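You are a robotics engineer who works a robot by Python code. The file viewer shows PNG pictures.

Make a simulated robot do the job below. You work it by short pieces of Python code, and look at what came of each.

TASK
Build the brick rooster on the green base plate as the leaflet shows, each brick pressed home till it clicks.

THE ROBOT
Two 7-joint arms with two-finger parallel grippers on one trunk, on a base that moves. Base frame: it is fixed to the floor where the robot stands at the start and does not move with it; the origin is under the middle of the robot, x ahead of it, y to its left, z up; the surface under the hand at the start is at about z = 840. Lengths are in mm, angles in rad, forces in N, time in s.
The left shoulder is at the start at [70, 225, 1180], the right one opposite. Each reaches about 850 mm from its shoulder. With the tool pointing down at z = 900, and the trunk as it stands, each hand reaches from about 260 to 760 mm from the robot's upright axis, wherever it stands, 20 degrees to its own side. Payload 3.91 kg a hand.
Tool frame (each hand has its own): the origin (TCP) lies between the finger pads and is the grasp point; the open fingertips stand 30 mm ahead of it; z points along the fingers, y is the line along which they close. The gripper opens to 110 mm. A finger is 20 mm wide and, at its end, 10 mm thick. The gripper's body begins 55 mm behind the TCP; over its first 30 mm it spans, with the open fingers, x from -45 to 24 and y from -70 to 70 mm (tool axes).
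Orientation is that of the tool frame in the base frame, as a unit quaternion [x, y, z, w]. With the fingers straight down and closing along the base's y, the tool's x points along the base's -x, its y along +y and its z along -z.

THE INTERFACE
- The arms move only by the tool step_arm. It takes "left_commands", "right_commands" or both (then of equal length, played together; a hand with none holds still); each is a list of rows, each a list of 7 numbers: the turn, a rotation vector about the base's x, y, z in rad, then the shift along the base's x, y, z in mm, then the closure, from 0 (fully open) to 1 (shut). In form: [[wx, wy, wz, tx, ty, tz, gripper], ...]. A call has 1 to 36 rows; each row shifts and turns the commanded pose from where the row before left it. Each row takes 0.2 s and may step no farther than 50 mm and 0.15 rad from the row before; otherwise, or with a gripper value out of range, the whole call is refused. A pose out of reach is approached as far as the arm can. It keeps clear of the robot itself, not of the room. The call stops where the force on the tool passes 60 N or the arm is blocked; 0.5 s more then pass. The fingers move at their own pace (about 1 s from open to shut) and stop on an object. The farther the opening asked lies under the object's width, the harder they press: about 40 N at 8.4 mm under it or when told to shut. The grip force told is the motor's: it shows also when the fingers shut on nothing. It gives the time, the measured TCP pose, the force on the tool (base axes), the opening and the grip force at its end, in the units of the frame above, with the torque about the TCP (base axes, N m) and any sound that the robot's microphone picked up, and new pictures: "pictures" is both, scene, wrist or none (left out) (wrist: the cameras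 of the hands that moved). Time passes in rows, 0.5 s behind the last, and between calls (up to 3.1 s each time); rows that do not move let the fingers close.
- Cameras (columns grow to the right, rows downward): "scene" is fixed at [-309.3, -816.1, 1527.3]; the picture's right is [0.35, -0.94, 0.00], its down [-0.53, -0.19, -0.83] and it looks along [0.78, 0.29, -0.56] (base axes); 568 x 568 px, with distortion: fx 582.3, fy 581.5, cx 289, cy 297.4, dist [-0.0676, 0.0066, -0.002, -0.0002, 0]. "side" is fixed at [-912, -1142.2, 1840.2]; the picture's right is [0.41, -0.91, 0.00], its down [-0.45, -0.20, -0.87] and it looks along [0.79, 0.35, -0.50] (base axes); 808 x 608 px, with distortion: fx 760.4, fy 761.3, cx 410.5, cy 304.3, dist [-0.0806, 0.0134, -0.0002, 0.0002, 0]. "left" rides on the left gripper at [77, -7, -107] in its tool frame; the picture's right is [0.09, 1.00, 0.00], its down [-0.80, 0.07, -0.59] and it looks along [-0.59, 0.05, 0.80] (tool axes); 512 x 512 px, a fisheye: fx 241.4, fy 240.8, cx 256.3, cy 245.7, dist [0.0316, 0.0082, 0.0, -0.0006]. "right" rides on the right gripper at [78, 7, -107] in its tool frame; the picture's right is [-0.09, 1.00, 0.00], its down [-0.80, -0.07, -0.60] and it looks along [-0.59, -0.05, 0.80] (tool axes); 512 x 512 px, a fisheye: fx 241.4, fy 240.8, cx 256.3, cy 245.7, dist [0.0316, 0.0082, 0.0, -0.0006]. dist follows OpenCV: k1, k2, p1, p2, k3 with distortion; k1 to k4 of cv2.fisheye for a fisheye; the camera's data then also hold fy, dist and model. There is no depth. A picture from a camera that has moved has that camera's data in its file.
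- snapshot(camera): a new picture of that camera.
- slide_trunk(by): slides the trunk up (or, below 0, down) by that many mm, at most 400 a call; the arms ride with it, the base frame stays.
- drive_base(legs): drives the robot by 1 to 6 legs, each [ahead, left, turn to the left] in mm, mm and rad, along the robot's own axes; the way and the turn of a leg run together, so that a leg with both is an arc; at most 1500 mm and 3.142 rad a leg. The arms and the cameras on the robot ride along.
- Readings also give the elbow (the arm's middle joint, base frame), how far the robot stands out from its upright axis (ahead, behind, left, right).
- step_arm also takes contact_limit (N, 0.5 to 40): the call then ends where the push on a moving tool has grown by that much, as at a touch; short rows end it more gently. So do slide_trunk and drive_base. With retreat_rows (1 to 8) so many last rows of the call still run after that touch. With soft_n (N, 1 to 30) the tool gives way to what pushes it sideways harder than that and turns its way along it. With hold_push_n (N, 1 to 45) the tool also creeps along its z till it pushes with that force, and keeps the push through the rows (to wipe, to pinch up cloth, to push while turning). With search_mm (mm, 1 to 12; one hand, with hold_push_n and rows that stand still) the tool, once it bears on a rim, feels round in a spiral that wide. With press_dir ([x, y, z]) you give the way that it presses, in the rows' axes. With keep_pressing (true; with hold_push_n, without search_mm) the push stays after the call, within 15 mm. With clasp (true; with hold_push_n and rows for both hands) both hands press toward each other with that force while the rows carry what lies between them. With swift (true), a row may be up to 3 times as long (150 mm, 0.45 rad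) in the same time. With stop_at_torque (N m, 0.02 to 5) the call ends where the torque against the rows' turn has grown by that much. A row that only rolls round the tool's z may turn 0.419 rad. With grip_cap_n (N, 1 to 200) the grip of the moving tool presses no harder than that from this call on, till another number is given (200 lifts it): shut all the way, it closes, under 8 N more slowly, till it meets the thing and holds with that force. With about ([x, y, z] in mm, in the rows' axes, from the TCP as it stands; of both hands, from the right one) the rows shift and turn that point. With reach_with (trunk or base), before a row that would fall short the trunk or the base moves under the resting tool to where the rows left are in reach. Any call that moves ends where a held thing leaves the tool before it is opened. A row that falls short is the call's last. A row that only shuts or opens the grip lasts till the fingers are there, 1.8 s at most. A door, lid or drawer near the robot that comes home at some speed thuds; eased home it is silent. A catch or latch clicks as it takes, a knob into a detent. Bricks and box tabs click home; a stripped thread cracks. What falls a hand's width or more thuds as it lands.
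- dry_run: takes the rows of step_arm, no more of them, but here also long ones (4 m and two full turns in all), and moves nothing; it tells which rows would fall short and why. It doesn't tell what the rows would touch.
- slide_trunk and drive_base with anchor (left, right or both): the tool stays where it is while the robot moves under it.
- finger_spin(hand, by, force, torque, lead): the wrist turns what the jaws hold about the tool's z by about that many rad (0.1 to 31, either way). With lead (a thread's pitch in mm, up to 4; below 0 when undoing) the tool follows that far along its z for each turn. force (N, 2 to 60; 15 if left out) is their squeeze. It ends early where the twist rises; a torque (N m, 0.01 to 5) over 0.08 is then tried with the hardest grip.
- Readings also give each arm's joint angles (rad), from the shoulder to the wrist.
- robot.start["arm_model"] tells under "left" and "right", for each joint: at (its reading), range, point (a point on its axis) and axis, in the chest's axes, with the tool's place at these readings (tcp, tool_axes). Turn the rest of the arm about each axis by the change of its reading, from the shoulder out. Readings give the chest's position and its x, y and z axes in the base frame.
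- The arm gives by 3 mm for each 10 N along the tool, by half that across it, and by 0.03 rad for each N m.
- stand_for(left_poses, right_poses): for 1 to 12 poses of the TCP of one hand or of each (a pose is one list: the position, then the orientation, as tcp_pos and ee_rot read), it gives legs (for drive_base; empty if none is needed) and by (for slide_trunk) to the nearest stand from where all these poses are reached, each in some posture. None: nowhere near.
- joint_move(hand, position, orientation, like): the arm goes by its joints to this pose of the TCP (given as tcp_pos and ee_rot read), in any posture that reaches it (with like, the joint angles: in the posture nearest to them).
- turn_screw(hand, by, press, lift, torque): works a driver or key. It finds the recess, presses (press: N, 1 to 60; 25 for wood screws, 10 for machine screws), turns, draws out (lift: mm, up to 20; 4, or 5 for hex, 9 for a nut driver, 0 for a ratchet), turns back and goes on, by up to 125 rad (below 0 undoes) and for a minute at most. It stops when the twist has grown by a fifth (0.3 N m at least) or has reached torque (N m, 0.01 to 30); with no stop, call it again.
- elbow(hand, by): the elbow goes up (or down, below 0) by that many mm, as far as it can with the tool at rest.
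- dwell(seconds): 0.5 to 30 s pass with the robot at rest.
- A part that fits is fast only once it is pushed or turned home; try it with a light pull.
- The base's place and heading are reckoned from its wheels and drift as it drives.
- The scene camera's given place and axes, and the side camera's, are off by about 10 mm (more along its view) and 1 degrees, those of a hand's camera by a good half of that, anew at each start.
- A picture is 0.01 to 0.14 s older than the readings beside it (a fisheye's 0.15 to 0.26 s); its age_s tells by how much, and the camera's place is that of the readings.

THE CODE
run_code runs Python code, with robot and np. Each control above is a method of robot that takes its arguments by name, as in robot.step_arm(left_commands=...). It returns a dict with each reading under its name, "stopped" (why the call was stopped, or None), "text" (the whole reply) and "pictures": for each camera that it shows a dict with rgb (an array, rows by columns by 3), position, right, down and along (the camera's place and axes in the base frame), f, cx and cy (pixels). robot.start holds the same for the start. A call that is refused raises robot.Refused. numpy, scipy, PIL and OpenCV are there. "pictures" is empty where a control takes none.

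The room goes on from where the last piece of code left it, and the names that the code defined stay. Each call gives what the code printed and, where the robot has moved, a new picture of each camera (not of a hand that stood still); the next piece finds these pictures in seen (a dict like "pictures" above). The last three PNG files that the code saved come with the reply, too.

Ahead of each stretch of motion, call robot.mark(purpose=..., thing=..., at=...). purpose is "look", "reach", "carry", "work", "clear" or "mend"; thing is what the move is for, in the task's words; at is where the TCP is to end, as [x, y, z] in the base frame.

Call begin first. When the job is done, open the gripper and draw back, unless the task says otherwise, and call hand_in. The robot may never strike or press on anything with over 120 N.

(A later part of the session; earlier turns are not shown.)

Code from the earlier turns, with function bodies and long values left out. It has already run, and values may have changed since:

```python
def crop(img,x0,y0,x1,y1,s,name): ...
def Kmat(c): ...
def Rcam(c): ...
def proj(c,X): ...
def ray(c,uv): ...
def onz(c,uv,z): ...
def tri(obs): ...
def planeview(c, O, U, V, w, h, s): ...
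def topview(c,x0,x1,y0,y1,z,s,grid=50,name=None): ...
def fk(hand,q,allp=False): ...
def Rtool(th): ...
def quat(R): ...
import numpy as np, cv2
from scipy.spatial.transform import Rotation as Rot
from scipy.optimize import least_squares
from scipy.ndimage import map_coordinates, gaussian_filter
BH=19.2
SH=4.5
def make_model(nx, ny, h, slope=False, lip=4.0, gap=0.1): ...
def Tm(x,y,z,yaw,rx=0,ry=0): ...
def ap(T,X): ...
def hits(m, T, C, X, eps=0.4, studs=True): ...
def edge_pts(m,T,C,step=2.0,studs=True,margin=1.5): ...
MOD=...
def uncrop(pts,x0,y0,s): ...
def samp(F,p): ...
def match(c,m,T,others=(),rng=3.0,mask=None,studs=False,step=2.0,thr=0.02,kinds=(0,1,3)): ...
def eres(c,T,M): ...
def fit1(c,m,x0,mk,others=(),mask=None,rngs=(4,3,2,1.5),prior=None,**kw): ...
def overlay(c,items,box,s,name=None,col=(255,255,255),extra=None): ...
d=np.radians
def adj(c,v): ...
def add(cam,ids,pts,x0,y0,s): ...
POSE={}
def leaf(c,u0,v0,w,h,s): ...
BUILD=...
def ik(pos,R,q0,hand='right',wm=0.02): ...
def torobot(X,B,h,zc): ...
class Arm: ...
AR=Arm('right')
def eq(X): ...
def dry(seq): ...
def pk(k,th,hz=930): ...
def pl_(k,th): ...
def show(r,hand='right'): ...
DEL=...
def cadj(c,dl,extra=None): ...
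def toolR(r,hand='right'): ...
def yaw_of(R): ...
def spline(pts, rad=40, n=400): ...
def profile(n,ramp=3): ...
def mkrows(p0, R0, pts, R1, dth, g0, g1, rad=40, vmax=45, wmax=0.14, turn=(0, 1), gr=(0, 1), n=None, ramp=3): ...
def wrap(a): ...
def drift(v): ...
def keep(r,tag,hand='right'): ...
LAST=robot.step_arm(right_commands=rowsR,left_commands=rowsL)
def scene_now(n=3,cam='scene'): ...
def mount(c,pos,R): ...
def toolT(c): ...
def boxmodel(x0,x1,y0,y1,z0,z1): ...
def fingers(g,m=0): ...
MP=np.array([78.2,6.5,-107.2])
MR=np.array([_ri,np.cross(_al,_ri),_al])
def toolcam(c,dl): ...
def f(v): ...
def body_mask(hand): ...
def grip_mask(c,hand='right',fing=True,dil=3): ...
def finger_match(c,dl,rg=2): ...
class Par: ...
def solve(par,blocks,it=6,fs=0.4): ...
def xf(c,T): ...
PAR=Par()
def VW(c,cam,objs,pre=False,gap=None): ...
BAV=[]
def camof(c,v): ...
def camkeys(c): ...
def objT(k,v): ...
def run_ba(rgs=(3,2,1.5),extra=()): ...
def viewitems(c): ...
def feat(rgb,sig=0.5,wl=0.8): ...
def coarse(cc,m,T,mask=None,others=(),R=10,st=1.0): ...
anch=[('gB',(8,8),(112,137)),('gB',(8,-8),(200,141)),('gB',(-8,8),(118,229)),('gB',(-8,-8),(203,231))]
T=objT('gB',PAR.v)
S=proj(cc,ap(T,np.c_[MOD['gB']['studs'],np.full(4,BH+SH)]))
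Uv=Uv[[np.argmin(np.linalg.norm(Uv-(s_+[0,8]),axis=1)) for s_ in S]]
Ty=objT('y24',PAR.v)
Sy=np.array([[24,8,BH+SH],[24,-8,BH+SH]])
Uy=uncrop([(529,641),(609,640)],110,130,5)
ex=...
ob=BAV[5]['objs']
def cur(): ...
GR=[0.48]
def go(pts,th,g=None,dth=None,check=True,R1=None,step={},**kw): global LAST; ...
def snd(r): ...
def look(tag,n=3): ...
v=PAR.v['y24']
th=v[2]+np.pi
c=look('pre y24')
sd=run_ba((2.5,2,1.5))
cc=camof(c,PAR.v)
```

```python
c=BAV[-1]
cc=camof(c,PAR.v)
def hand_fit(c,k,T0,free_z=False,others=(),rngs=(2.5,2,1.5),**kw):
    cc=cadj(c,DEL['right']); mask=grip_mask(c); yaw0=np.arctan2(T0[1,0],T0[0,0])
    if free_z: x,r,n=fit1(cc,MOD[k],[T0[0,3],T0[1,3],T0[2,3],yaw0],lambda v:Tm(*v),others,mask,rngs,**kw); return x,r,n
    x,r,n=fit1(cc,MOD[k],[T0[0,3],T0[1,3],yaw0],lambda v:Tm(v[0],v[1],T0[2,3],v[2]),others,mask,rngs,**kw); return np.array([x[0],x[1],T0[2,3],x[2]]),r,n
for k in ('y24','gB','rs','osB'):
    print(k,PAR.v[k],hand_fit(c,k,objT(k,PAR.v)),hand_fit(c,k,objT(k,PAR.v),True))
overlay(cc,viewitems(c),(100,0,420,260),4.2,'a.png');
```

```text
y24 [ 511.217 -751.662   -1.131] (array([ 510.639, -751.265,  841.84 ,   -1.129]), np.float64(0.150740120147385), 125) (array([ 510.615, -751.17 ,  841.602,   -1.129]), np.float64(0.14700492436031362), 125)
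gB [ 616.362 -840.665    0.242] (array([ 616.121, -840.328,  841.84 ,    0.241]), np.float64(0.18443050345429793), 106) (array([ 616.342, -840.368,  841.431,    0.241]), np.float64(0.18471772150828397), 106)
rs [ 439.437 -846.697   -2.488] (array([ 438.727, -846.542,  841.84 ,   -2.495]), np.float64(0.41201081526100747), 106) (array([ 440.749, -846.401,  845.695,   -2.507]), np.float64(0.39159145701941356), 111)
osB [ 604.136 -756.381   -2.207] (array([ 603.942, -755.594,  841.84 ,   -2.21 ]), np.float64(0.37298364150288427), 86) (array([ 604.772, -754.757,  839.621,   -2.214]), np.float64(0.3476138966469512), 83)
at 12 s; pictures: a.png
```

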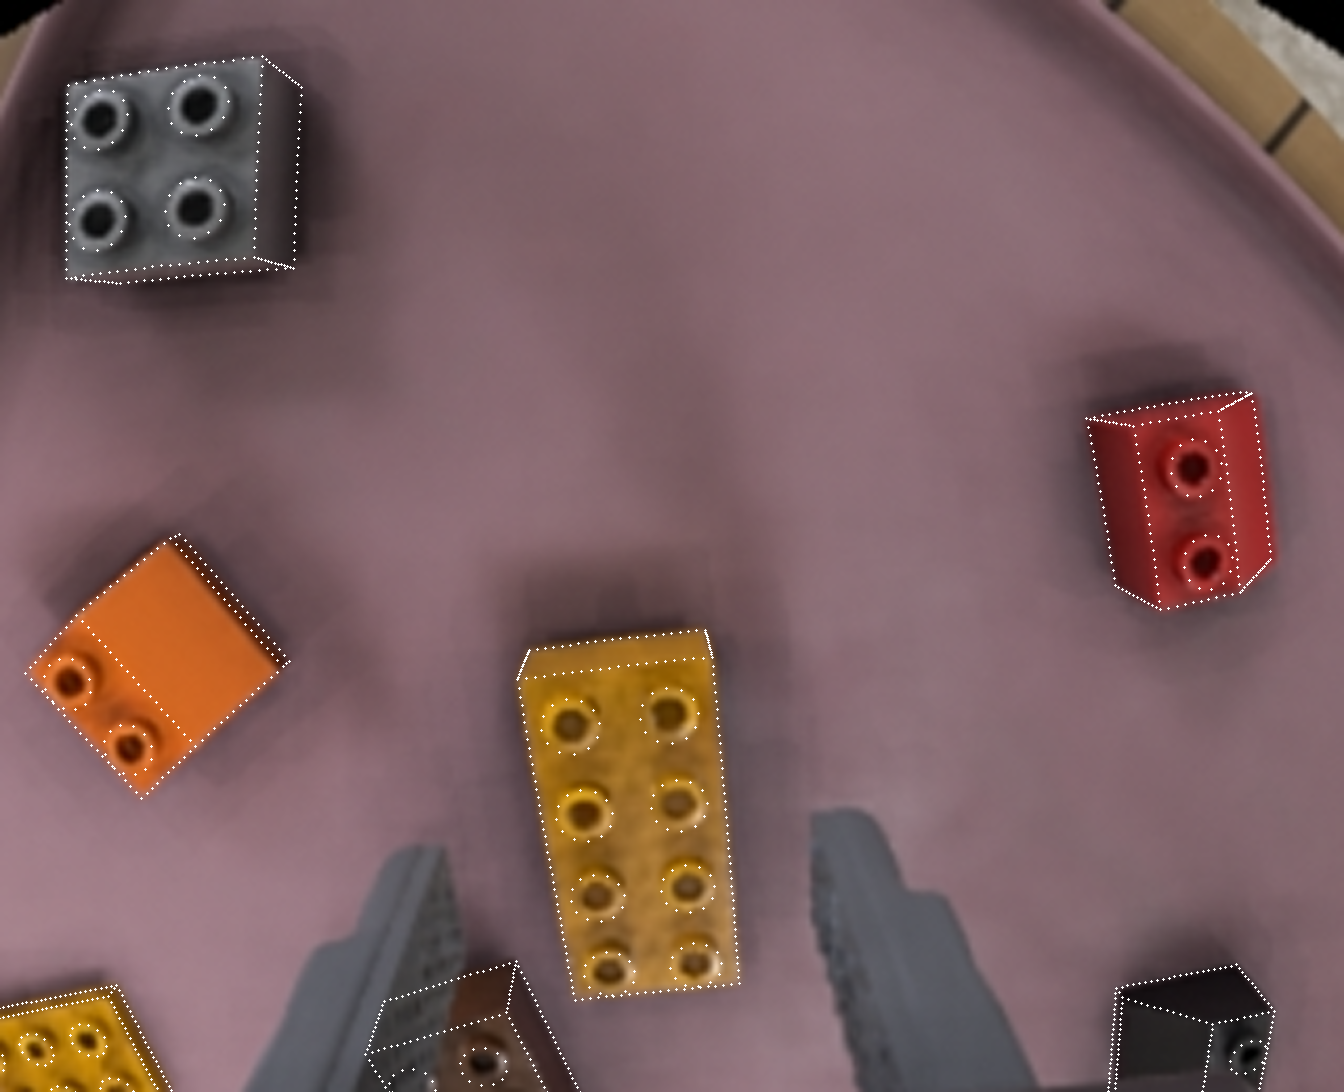

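```python
def toolT(c):
    T=np.eye(4); T[:3,:3]=Rcam(c).T@MR; T[:3,3]=c['position']-T[:3,:3]@MP; return T
CURV=[None,None]
def cur():
    if CURV[0] is LAST: T=toolT(CURV[1]); return T[:3,3],T[:3,:3]
    return np.array(LAST['right_tcp_pos']),toolR(LAST)
_look=look
def look(tag,n=3):
    c=_look(tag,n); CURV[0]=LAST; CURV[1]=c; return c
CURV[:]=[LAST,c]
def grasp(P,th,g=1.0,**step):
    global LAST
    p0,R0=cur(); rows=mkrows(p0,R0,[[P[0],P[1],P[2]+0.45*(p0[2]-P[2])],P],Rtool(th),wrap(th-yaw_of(R0)),GR[0],GR[0],rad=8,vmax=11,turn=(0,0.6),ramp=1)
    rows.append([0,0,0,0,0,0,g])
    LAST=robot.step_arm(right_commands=rows,**step); GR[0]=g; show(LAST); snd(LAST)
def inhand(c,k,T0,prior=(3,3,3,0.05,0.03,0.03),others=(),rngs=(2.5,2,1.5),mask=None):
    # T0: brick in the tool frame; returns the refined one
    tc=toolcam(c,DEL['right']); fg=[(m,np.eye(4)) for m in fingers(max(c['gap'],31.8))]
    mk=lambda v:T0@Tm(*v)
    x,r,n=fit1(tc,MOD[k],np.zeros(6),mk,list(others)+fg,(body_mask('right')>0) if mask is None else mask,rngs,prior=np.array(prior)*2,step=1.5)
    return mk(x),r,n
FLIP=np.diag([-1.,1,-1,1])
def descr(T):
    # brick in the tool frame: bottom centre, and turn against the upright aligned pose
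    R=FLIP[:3,:3]@T[:3,:3]; yaw=np.arctan2(R[1,0],R[0,0]); q=np.round(yaw/(np.pi/2))*np.pi/2
    return 'pos %s  turn(deg; about tool-forward, tool-y, up) %s'%(T[:3,3].round(2),np.degrees(Rot.from_matrix(R@Rot.from_rotvec([0,0,-q]).as_matrix()).as_rotvec()).round(2))
x,_,_=hand_fit(c,'y24',objT('y24',PAR.v)); TB=Tm(*x)
robot.mark(purpose='reach',thing='yellow 2x4 brick',at=[float(x[0]),float(x[1]),880])
grasp([x[0],x[1],x[2]+8+30],x[3]+np.pi)
c=look('held y24'); T0=np.linalg.inv(toolT(c))@TB; print(descr(T0))
TH,r,n=inhand(c,'y24',T0); print(descr(TH),r,n)
overlay(toolcam(c,DEL['right']),[(MOD['y24'],TH)]+[(m,np.eye(4)) for m in fingers(c['gap'])],(180,130,330,280),7,'a.png');
```

```text
t 13.9 stopped None pos [511.0, -751.4, 879.4] rot [0.845, -0.534, -0.001, -0.001] F [-1.1, 0.8, 0.7] T [0.0, 0.0, 0.01] gap 30.6 grip 39.5 q [0.412, 1.901, -1.545, 1.676, -0.443, 0.209, 0.284]
pos [ 0.48  0.98 36.47]  turn(deg; about tool-forward, tool-y, up) [0.02 0.16 0.08]
pos [ 0.66 -0.09 37.33]  turn(deg; about tool-forward, tool-y, up) [-0.07  0.7  -0.04] 0.1937015858065831 157
at 14 s; pictures: scene, right, side, a.png
```

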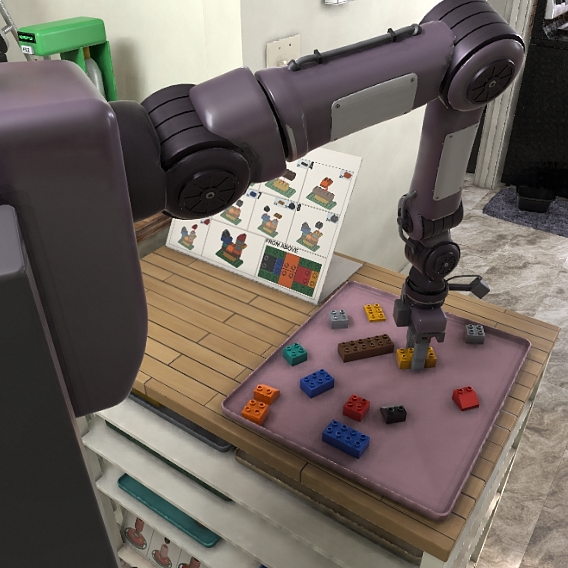

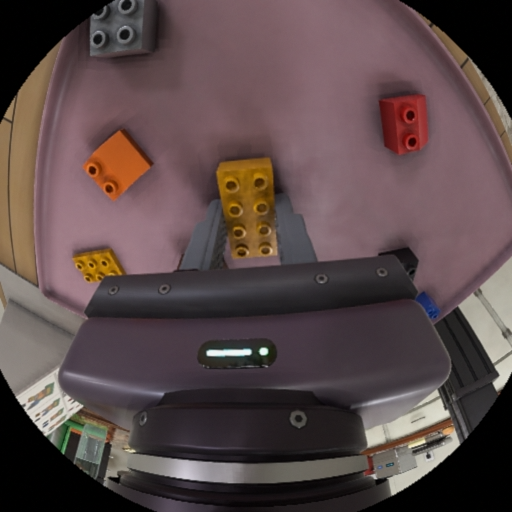

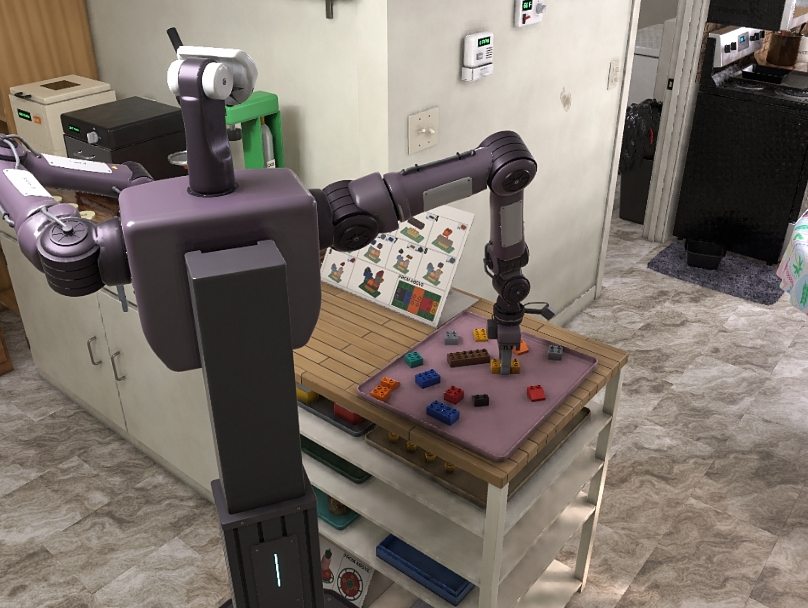

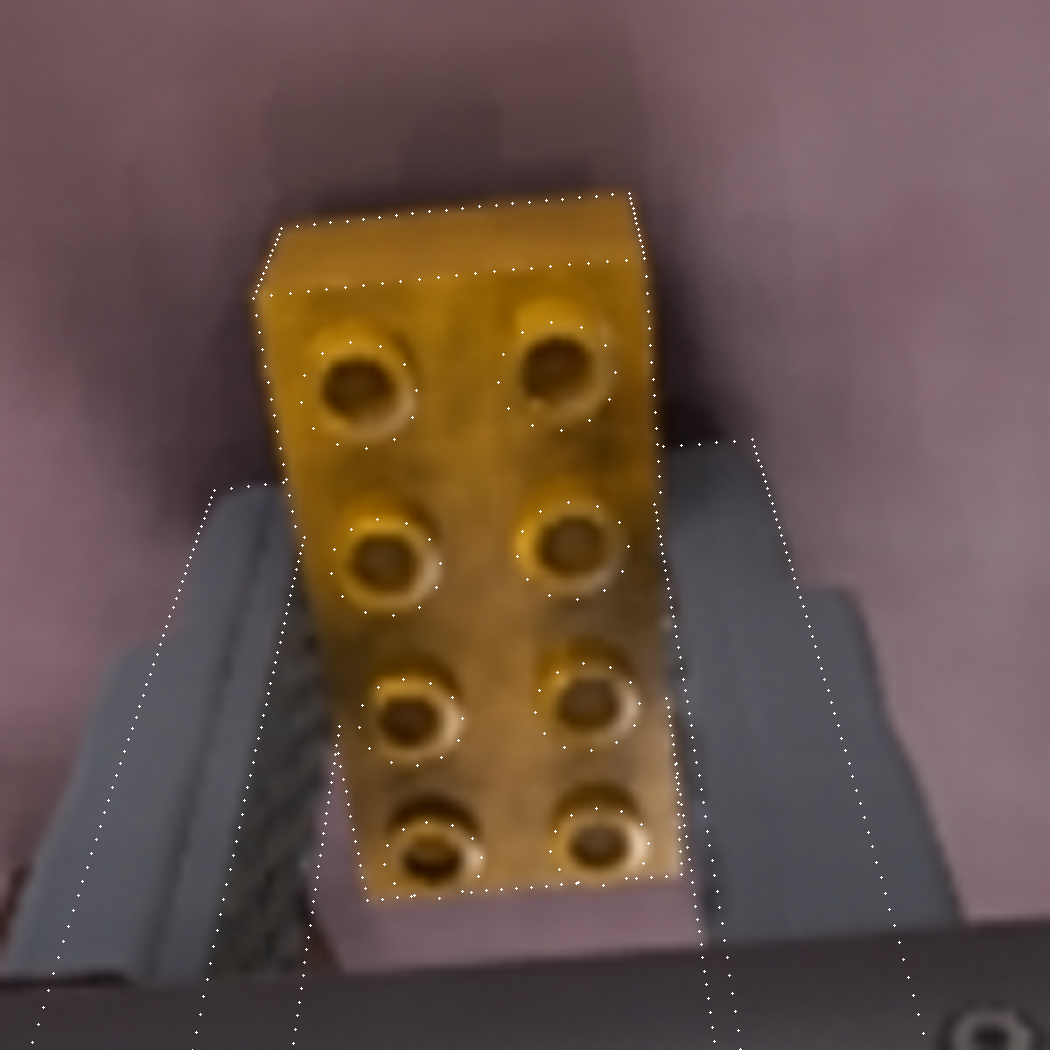

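```python
TH_y24=TH; cheld=c
p0,_=cur(); v=PAR.v['plate']; th=v[2]+np.pi
robot.mark(purpose='carry',thing='yellow 2x4 brick',at=[float(v[0]),float(v[1]),880])
go([[p0[0],p0[1],940],[v[0],v[1],940],[v[0],v[1],903]],th,rad=[45,37],turn=(0.08,0.9))
c=look('above plate y24')
TH,r,n=inhand(c,'y24',TH_y24); print(descr(TH),r,n)
overlay(cadj(c,DEL['right']),[(MOD['y24'],toolT(c)@TH),(MOD['plate'],objT('plate',PAR.v))],(160,80,350,280),5.5,'a.png');
```

```text
19 rows; err [ 2.5 -0.5  3.5] yaw err 0.12
t 18.8 stopped None pos [463.6, -146.9, 906.5] rot [0.751, -0.661, 0.002, 0.0] F [0.2, -0.6, -0.9] T [0.0, 0.01, 0.01] gap 30.6 grip 40.2 q [1.408, 0.429, -1.803, 1.155, -1.236, -0.021, 1.426]
pos [ 0.85  0.01 37.06]  turn(deg; about tool-forward, tool-y, up) [ 0.13  0.32 -0.05] 0.23152817270110862 159
at 19 s; pictures: scene, right, side, a.png
```

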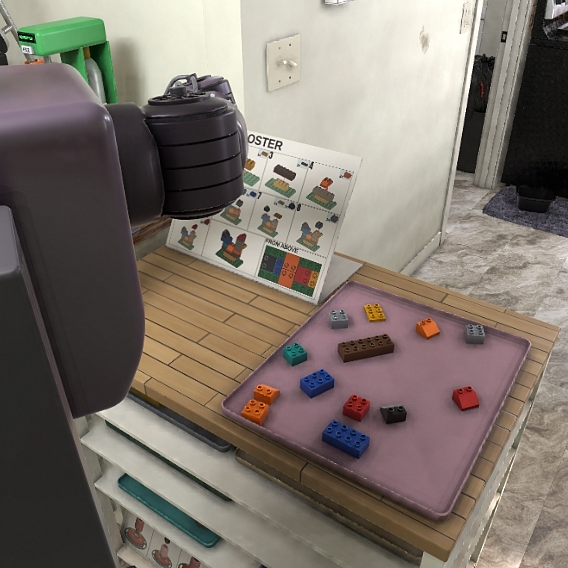

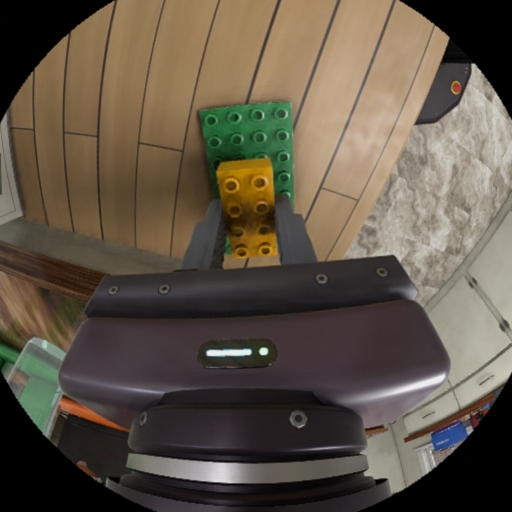

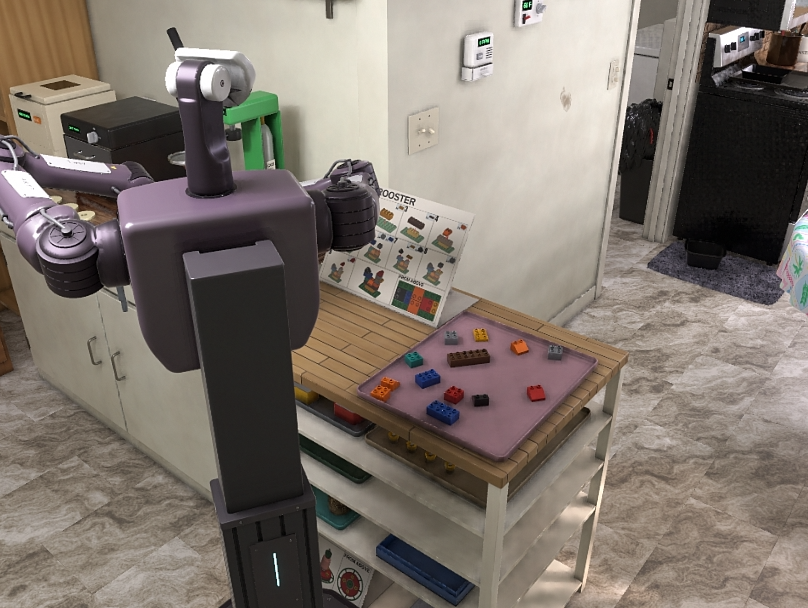

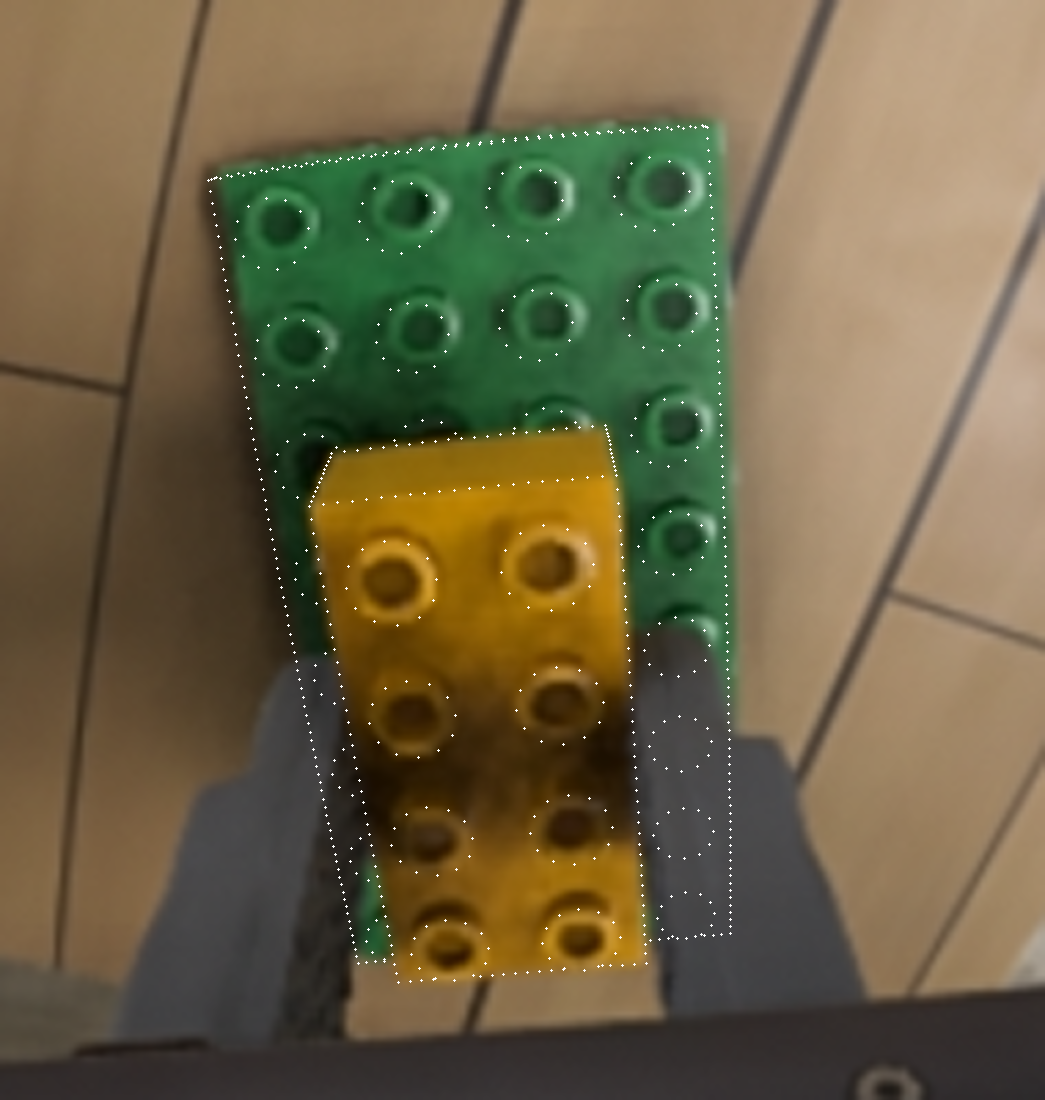

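```python
HR=2.9
def hole_match(c,m,T,others=(),rng=1.5,mask=None):
    if len(m['studs'])==0: return None
    if 'L' not in c: c['L']=gaussian_filter(c['rgb'].astype(float).mean(2),0.5)[...,None]
    a=np.arange(16)*np.pi/8; out=[]
    for s_ in m['studs']:
        Pl=np.c_[s_[0]+HR*np.cos(a),s_[1]+HR*np.sin(a),np.full(16,m['h']+SH)]; X=ap(T,Pl); vis=np.ones(16,bool)
        for m2,T2 in others: vis&=~hits(m2,T2,c['position'],X)
        p=proj(c,X)
        if p.min()<4 or p.max()>507: continue
        if mask is not None: vis&=~mask[p[:,1].round().astype(int),p[:,0].round().astype(int)]
        if not vis.all(): continue
        t=np.roll(p,-1,0)-np.roll(p,1,0); t/=np.linalg.norm(t,axis=1)[:,None]; n=np.c_[-t[:,1],t[:,0]]; n*=np.sign(((p-p.mean(0))*n).sum(1))[:,None]
        s=np.arange(-rng-0.5,rng+0.51,0.25); pr=samp(c['L'],p[:,None]+s[None,:,None]*n[:,None])[...,0]
        g=pr[:,4:]-pr[:,:-4]; ss=s[2:-2]; i=g.argmax(1); gm=g.max(1); ok=(i>0)&(i<len(ss)-1)&(gm>1.5); i=np.clip(i,1,len(ss)-2); r=np.arange(16)
        den=g[r,i-1]-2*g[r,i]+g[r,i+1]; off=ss[i]+0.25*0.5*(g[r,i-1]-g[r,i+1])/np.minimum(den,-1e-9)*ok
        ok&=np.roll(ok,8)
        if ok.sum()>=6: out.append(dict(P=Pl[ok],q=(p+off[:,None]*n)[ok],n=n[ok],w=np.full(ok.sum(),0.7),K=np.full(ok.sum(),2)))
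    return {k:np.concatenate([o[k] for o in out]) for k in out[0]} if out else None
def cat(Ms):
    Ms=[M for M in Ms if M is not None]
    return {k:np.concatenate([o[k] for o in Ms]) for k in Ms[0]} if Ms else None
def fitN(cc,parts,x0,mk,others=(),mask=None,rngs=(2.5,2,1.5,1.5),prior=None,holes=True,edges=True,kinds=(0,1,3),step=1.5):
    # parts: list of (model, pose in the group's frame); mk: parameters -> group pose
    x=np.array(x0,float); x0=x.copy()
    for rg in rngs:
        Ms=[]; T=mk(x)
        for i,(m,Tp) in enumerate(parts):
            oth=list(others)+[(m2,T@T2) for j,(m2,T2) in enumerate(parts) if j!=i]
            M=cat([match(cc,m,T@Tp,oth,rg,mask,step=step,kinds=kinds) if edges else None,hole_match(cc,m,T@Tp,oth,min(rg,2),mask) if holes and rg<=2 else None])
            if M is not None: M['P']=ap(Tp,M['P']); Ms.append(M)
        M=cat(Ms)
        if M is None or len(M['P'])<6: continue
        f=lambda v: np.r_[eres(cc,mk(v),M),(v-x0)/np.array(prior) if prior is not None else []]
        s=least_squares(f,x,loss='soft_l1',f_scale=0.3); x=s.x
    sd=np.sqrt(np.diag(np.linalg.pinv(s.jac.T@s.jac)))*0.5
    return x,round(float(np.sqrt(np.mean(eres(cc,mk(x),M)**2))),2),len(M['P']),sd,M
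I4=np.eye(4)
def fing_items(c,T): return [(m,T) for m in fingers(max(c['gap'],31.8))]
def inhand(c,k,T0,prior=(3,3,3,0.05,0.03,0.03),**kw):
    tc=toolcam(c,DEL['right']); mk=lambda v:T0@Tm(*v)
    x,r,n,sd,M=fitN(tc,[(MOD[k],I4)],np.zeros(6),mk,fing_items(c,I4),body_mask('right')>0,prior=np.array(prior)*2,**kw)
    return mk(x),r,n
for kw in(dict(holes=False),dict(edges=False),{}):
    T_,r,n=inhand(c,'y24',TH,**kw); print(kw,descr(T_),r,n)
TH=T_
cc=cadj(c,DEL['right']); Tt=toolT(c); mask=grip_mask(c); oth=[(MOD['y24'],Tt@TH)]
v=PAR.v['plate']; x0=[v[0],v[1],PAR.v['zt'][0],v[2]]
x,r,n,sd,M=fitN(cc,[(MOD['plate'],I4)],x0,lambda v:Tm(*v),oth,mask,rngs=(3,2,1.5,1.5)); print('all',x,np.degrees(x[3]),r,n,sd)
for kw in(dict(holes=False),dict(edges=False)):
    x_,r,n,sd,_=fitN(cc,[(MOD['plate'],I4)],x,lambda v:Tm(*v),oth,mask,rngs=(2,1.5,1.5),**kw); print(kw,x_,np.degrees(x_[3]),r,n,sd)
xp=x
overlay(cc,[(MOD['y24'],Tt@TH),(MOD['plate'],Tm(*x))],(185,90,315,270),6.5,'a.png',extra=M['q'])
print(Tt)
cl=robot.snapshot(camera='left')['pictures']['left']; crop(cl['rgb'],0,100,180,280,6,'b.png')
```

```text
{'holes': False} pos [ 0.86  0.02 37.05]  turn(deg; about tool-forward, tool-y, up) [ 0.15  0.32 -0.05] 0.23 159
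{'edges': False} pos [ 0.64 -0.36 37.24]  turn(deg; about tool-forward, tool-y, up) [-0.66 -0.21 -0.12] 0.2 124
{} pos [ 0.81 -0.02 37.09]  turn(deg; about tool-forward, tool-y, up) [ 0.07  0.06 -0.06] 0.23 282
all [ 459.974 -147.509  837.315   -1.452] -83.20060213852908 0.2 341 [0.071 0.055 0.242 0.002]
{'holes': False} [ 460.033 -147.444  837.166   -1.451] -83.15496384393046 0.16 181 [0.077 0.067 0.283 0.002]
{'edges': False} [ 459.76  -147.693  837.965   -1.45 ] -83.08297154940448 0.19 160 [0.135 0.109 0.512 0.003]
[[   0.127   -0.992    0.002  461.835]
 [  -0.992   -0.127   -0.002 -145.397]
 [   0.002   -0.002   -1.     905.755]
 [   0.       0.       0.       1.   ]]
at 19 s; pictures: a.png, b.png
```

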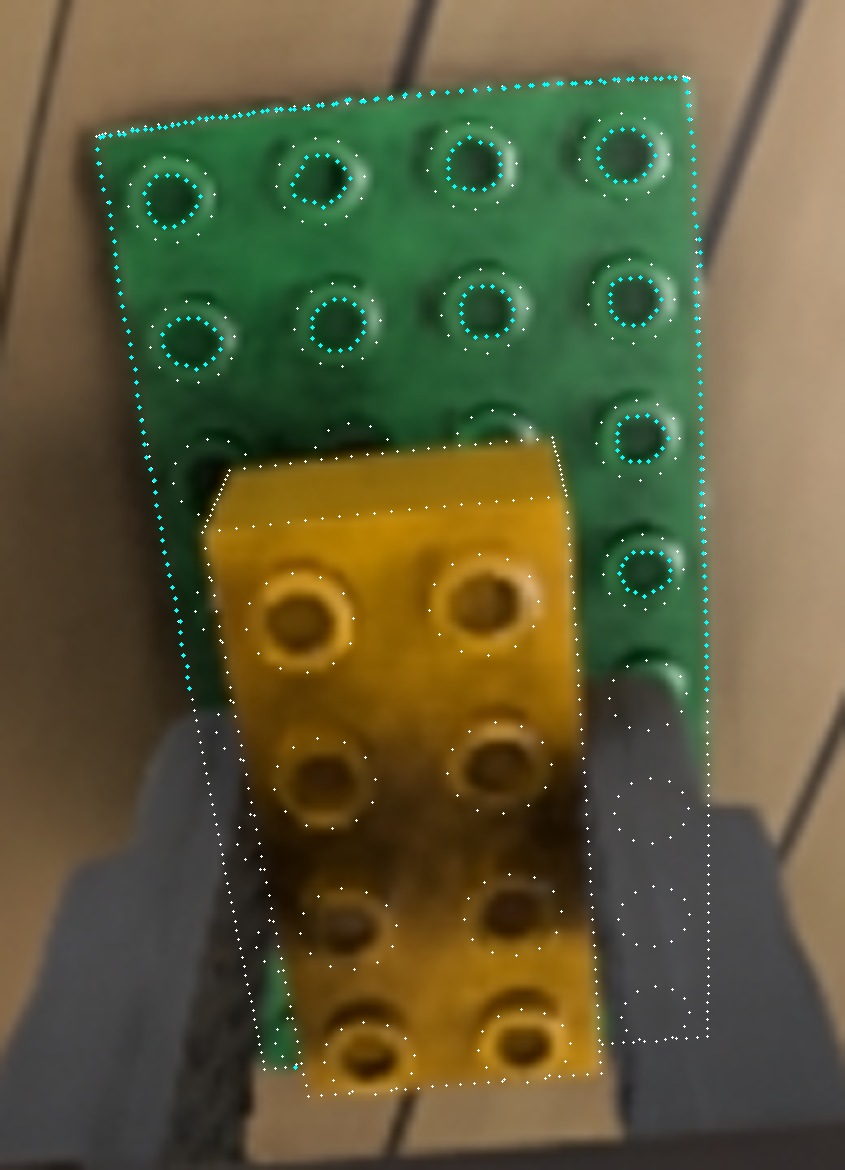

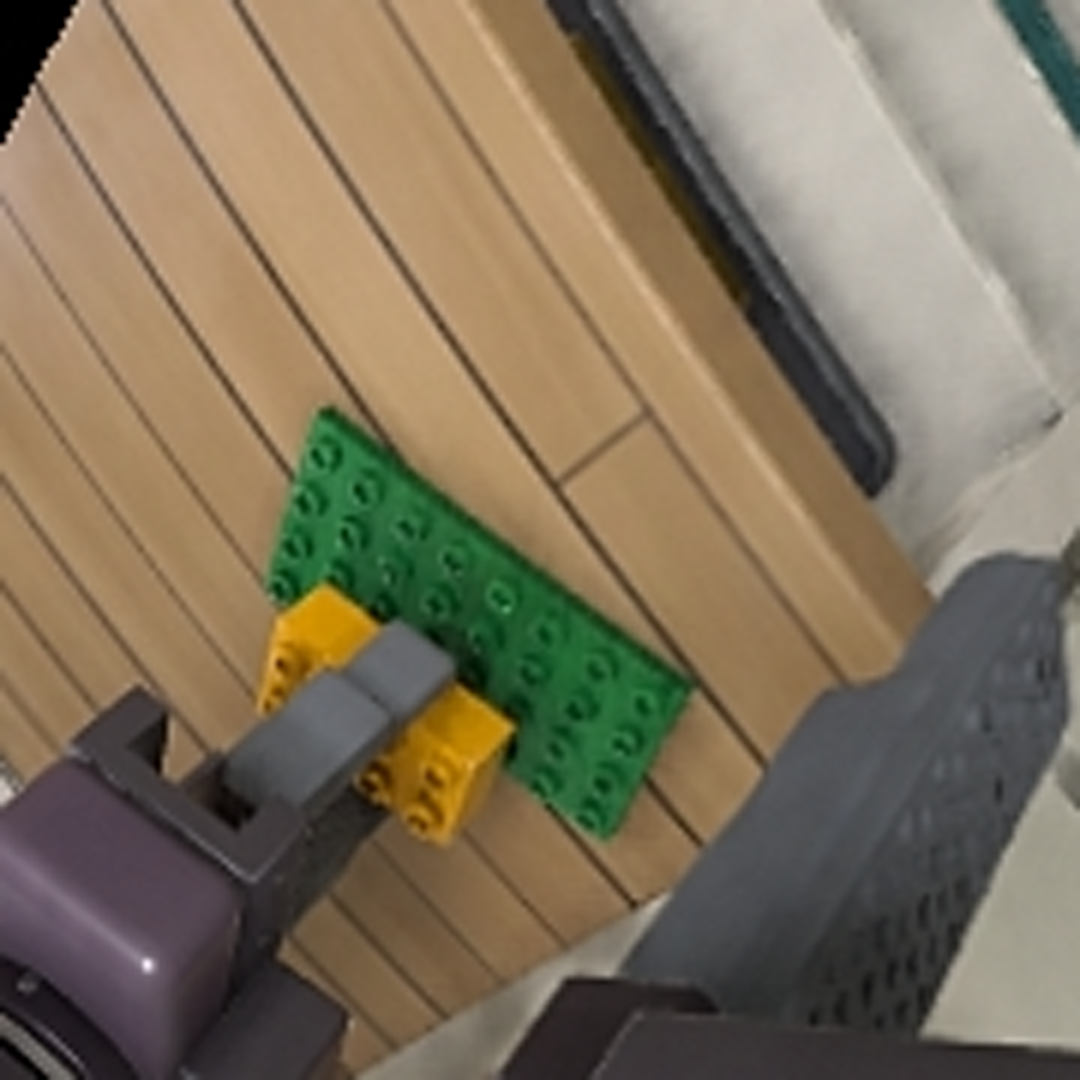

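```python
PT=4.8
PL=[Tm(xp[0],xp[1],xp[2]+PT,xp[3])]      # frame of the plate's top
DONE=[]
def part(k):
    if k=='plate': return Tm(0,0,-PT,0)
    b=BUILD[k]; return Tm(b[0],b[1],b[2],d(b[3]))
def sym(k,Tw,Tb):
    # the target pose, turned by the brick's symmetry to lie nearest the held pose
    m=MOD[k]; opts=[0] if m['slope'] else ([0,1,2,3] if m['nx']==m['ny'] else [0,2])
    return max([Tw@Tm(0,0,0,o*np.pi/2) for o in opts],key=lambda T:np.trace(T[:3,:3].T@Tb[:3,:3]))
def measure(k,c,free_z=True,name='a.png',box=(185,90,315,270),s=6,prior=(20,20,3,0.2),rngs=(3,2,1.5,1.5),upd=True):
    global TH
    TH,r1,n1=inhand(c,k,TH); cc=cadj(c,DEL['right']); Tt=toolT(c); Tb=Tt@TH
    parts=[(MOD[j],part(j)) for j in ['plate']+DONE]; T0=PL[0]; x0=[T0[0,3],T0[1,3],T0[2,3],np.arctan2(T0[1,0],T0[0,0])]
    x,r,n,sd,M=fitN(cc,parts,x0,lambda v:Tm(*v),[(MOD[k],Tb)],grip_mask(c),rngs=rngs,prior=prior)
    Tp=Tm(*x); Tw=sym(k,Tp@part(k),Tb); E=np.linalg.inv(Tp)[:3,:3]@(Tb[:3,3]-Tw[:3,3])
    print('held',descr(TH),r1,n1); print('plate',x[:3].round(2),np.degrees(x[3]).round(2),'rms',r,n,'sd',sd.round(2))
    print('brick off target (along, across, up)',E.round(2),'turn deg',np.degrees(Rot.from_matrix(Tp[:3,:3].T@Tb[:3,:3]@Tw[:3,:3].T@Tp[:3,:3]).as_rotvec()).round(2))
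    if name: overlay(cc,[(MOD[k],Tb)]+[(m,Tp@T) for m,T in parts],box,s,name)
    if upd: PL[0]=Tp
    return Tw,Tb,Tt
def tool_for(Tw,up=0,level=True):
    # tool pose that puts the held brick at Tw (up mm higher); the tool itself stays upright unless level is False
    Tt=Tm(0,0,up,0)@Tw@np.linalg.inv(TH)
    if level:
        R=Rtool(yaw_of(Tt[:3,:3])); Tt[:3,:3]=R; Tt[:3,3]=Tw[:3,3]+[0,0,up]-R@TH[:3,3]
    return Tt
Tw,Tb,Tt=measure('y24',c,name=None)
Tg=tool_for(Tw,SH+2); print(Tg[:3,3])
go([Tg[:3,3]+[0,0,9],Tg[:3,3]],yaw_of(Tg[:3,:3]),rad=5,vmax=8,ramp=1,turn=(0,0.6))
c=look('low y24'); Tw,Tb,Tt=measure('y24',c,box=(170,60,330,270),s=5.5); print(Tt[:3,3])
```

```text
held pos [ 0.8  -0.02 37.09]  turn(deg; about tool-forward, tool-y, up) [ 0.06  0.05 -0.06] 0.23 282
plate [ 459.98 -147.51  842.12] -83.2 rms 0.2 341 sd [0.07 0.05 0.24 0.  ]
brick off target (along, across, up) [-1.    2.18 26.55] turn deg [ 0.02 -0.17  0.42]
[ 459.86  -146.714  885.711]
4 rows; err [-0.8 -2.1 -0.5] yaw err -0.04
t 19.8 stopped None pos [459.1, -148.8, 885.2] rot [0.748, -0.664, -0.003, -0.001] F [-0.7, 0.4, -0.4] T [0.0, -0.02, 0.0] gap 30.6 grip 39.7 q [1.368, 0.426, -1.808, 1.136, -1.194, -0.037, 1.419]
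held pos [ 0.72 -0.11 36.95]  turn(deg; about tool-forward, tool-y, up) [-0.2  -0.17 -0.13] 0.25 284
plate [ 458.7  -147.43  846.09] -83.23 rms 0.29 166 sd [0.11 0.07 0.42 0.  ]
brick off target (along, across, up) [ 0.66 -0.98  1.08] turn deg [ 0.14  0.41 -0.15]
[ 457.682 -147.649  884.12 ]
at 20 s; pictures: scene, right, side, a.png
```

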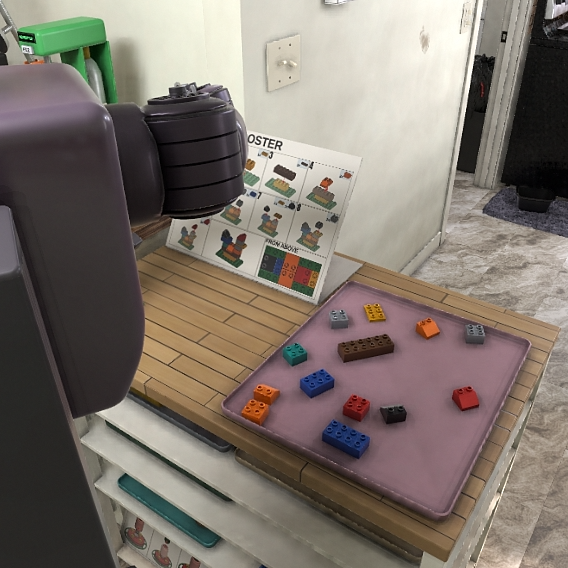

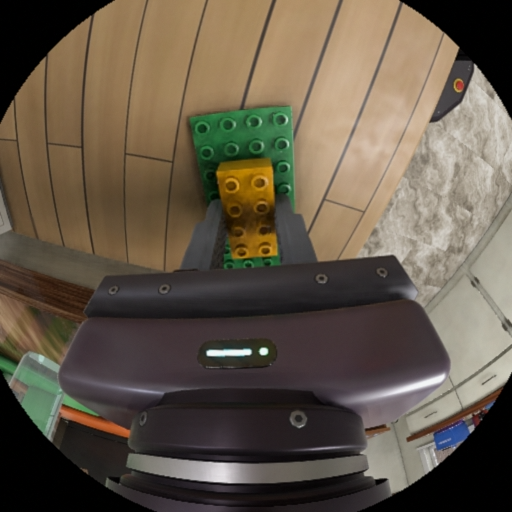

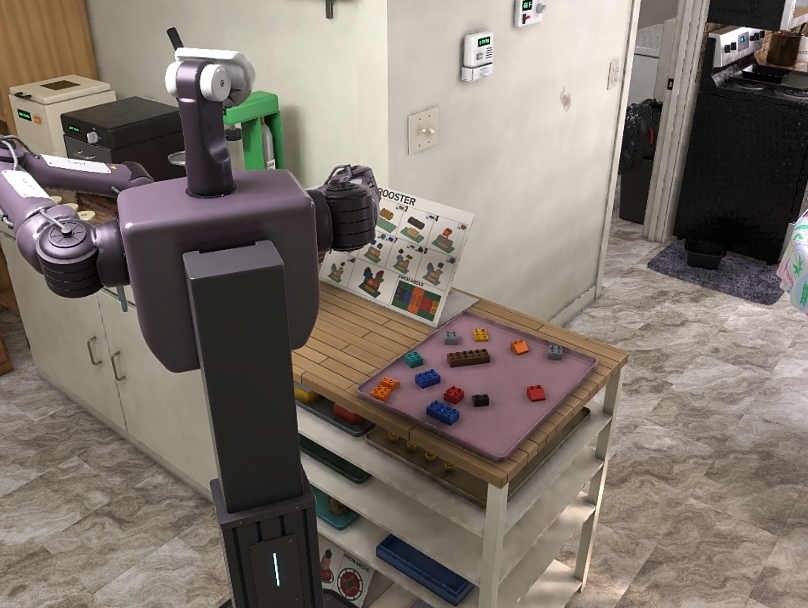

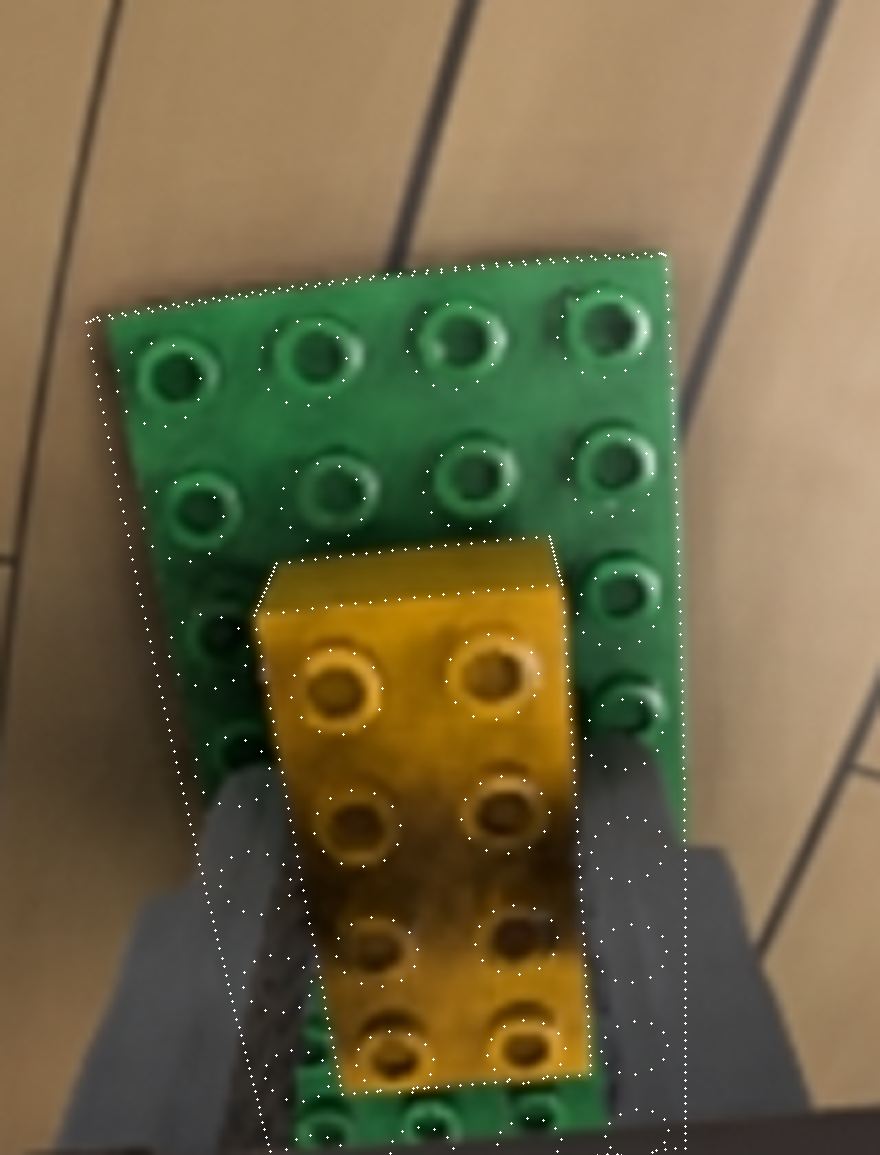

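```python
def coarseN(cc,parts,T,mask,others=(),R=5,st=0.5):
    Xs=[];Ds=[];Hs=[]
    for i,(m,Tp) in enumerate(parts):
        Pl,Dl,K=edge_pts(m,T@Tp,cc['position'],step=2,studs=False); X=ap(T@Tp,Pl); D=Dl@(T@Tp)[:3,:3].T; vis=np.ones(len(X),bool)
        for m2,T2 in list(others)+[(m2,T@T2) for m2,T2 in parts]: vis&=~hits(m2,T2,cc['position'],X)
        Xs.append(X[vis]); Ds.append(D[vis])
    X=np.concatenate(Xs); D=np.concatenate(Ds); p=proj(cc,X)
    ok=(p.min(1)>5)&(p.max(1)<506); X,D,p=X[ok],D[ok],p[ok]
    if mask is not None:
        ok=~mask[p[:,1].round().astype(int),p[:,0].round().astype(int)]; X,D,p=X[ok],D[ok],p[ok]
    t=proj(cc,X+.5*D)-p; t/=np.linalg.norm(t,axis=1)[:,None]; n=np.c_[-t[:,1],t[:,0]]
    Jx=proj(cc,X+[1,0,0])-p; Jy=proj(cc,X+[0,1,0])-p; best=(-1,0,0)
    for dx in np.arange(-R,R+.1,st):
        for dy in np.arange(-R,R+.1,st):
            q=p+Jx*dx+Jy*dy; g=np.sqrt(np.linalg.norm(samp(cc['F'],q+0.8*n)-samp(cc['F'],q-0.8*n),axis=1)).mean()
            if g>best[0]: best=(g,dx,dy)
    return best
def held_mask(c,k,dil=2):
    m=grip_mask(c).astype(np.uint8); tc=toolcam(c,DEL['right']); Pl,_,_=edge_pts(MOD[k],TH,tc['position'],margin=0)
    f=np.zeros_like(m); cv2.fillConvexPoly(f,cv2.convexHull(proj(tc,ap(TH,Pl)).round().astype(np.int32)),1)
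    return (m|cv2.dilate(f,np.ones((2*dil+1,2*dil+1),np.uint8)))>0
def fitbuild(c,mask,others=(),prior=(20,20,2,0.05),R=5):
    cc=cadj(c,DEL['right']); parts=[(MOD[j],part(j)) for j in ['plate']+DONE]; T0=PL[0]
    g,dx,dy=coarseN(cc,parts,T0,mask,others,R)
    x0=[T0[0,3]+dx,T0[1,3]+dy,T0[2,3],np.arctan2(T0[1,0],T0[0,0])]
    x,r,n,sd,M=fitN(cc,parts,x0,lambda v:Tm(*v),others,mask,rngs=(2.5,2,1.5,1.5),prior=prior)
    print('plate',x[:3].round(2),np.degrees(x[3]).round(2),'rms',r,n,'sd',sd.round(2),'coarse',dx,dy)
    return cc,parts,Tm(*x),M
def measure(k,c,name='a.png',box=(170,60,330,270),s=5.5,upd=True,**kw):
    global TH
    TH,r1,n1=inhand(c,k,TH); Tt=toolT(c); Tb=Tt@TH; print('held',descr(TH),r1,n1)
    cc,parts,Tp,M=fitbuild(c,held_mask(c,k),[(MOD[k],Tb)],**kw)
    Tw=sym(k,Tp@part(k),Tb); E=np.linalg.inv(Tp)[:3,:3]@(Tb[:3,3]-Tw[:3,3])
    print('brick off target (along, across, up)',E.round(2),'turn deg',np.degrees(Rot.from_matrix(Tp[:3,:3].T@Tb[:3,:3]@Tw[:3,:3].T@Tp[:3,:3]).as_rotvec()).round(2))
    if name: overlay(cc,[(MOD[k],Tb)]+[(m,Tp@T) for m,T in parts],box,s,name)
    if upd: PL[0]=Tp
    return Tw,Tb,Tt
PL[0]=Tm(xp[0],xp[1],xp[2]+PT,xp[3])
Tw,Tb,Tt=measure('y24',c); print(Tt[:3,3])
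def fkpose(r):
    p,R,_,_=AR.fk(np.array(r['right_joint angles'])); Rc=np.array(r['chest axes']).T
    return Rc@p+np.array(r['chest position']),Rc@R
print(fkpose(LAST)[0],LAST['right_tcp_pos'],LAST['chest position'])
```

```text
held pos [ 0.72 -0.11 36.95]  turn(deg; about tool-forward, tool-y, up) [-0.22 -0.18 -0.13] 0.25 284
plate [ 457.7  -147.14  840.04] -83.27 rms 0.24 309 sd [0.08 0.06 0.23 0.  ] coarse -2.5 0.5
brick off target (along, across, up) [ 1.06 -0.01  7.13] turn deg [ 0.15  0.42 -0.11]
[ 457.682 -147.649  884.12 ]
[ 456.306 -149.365  886.706] [459.1, -148.8, 885.2] [-39.2, -436.9, 1316.2]
at 20 s; pictures: a.png
```

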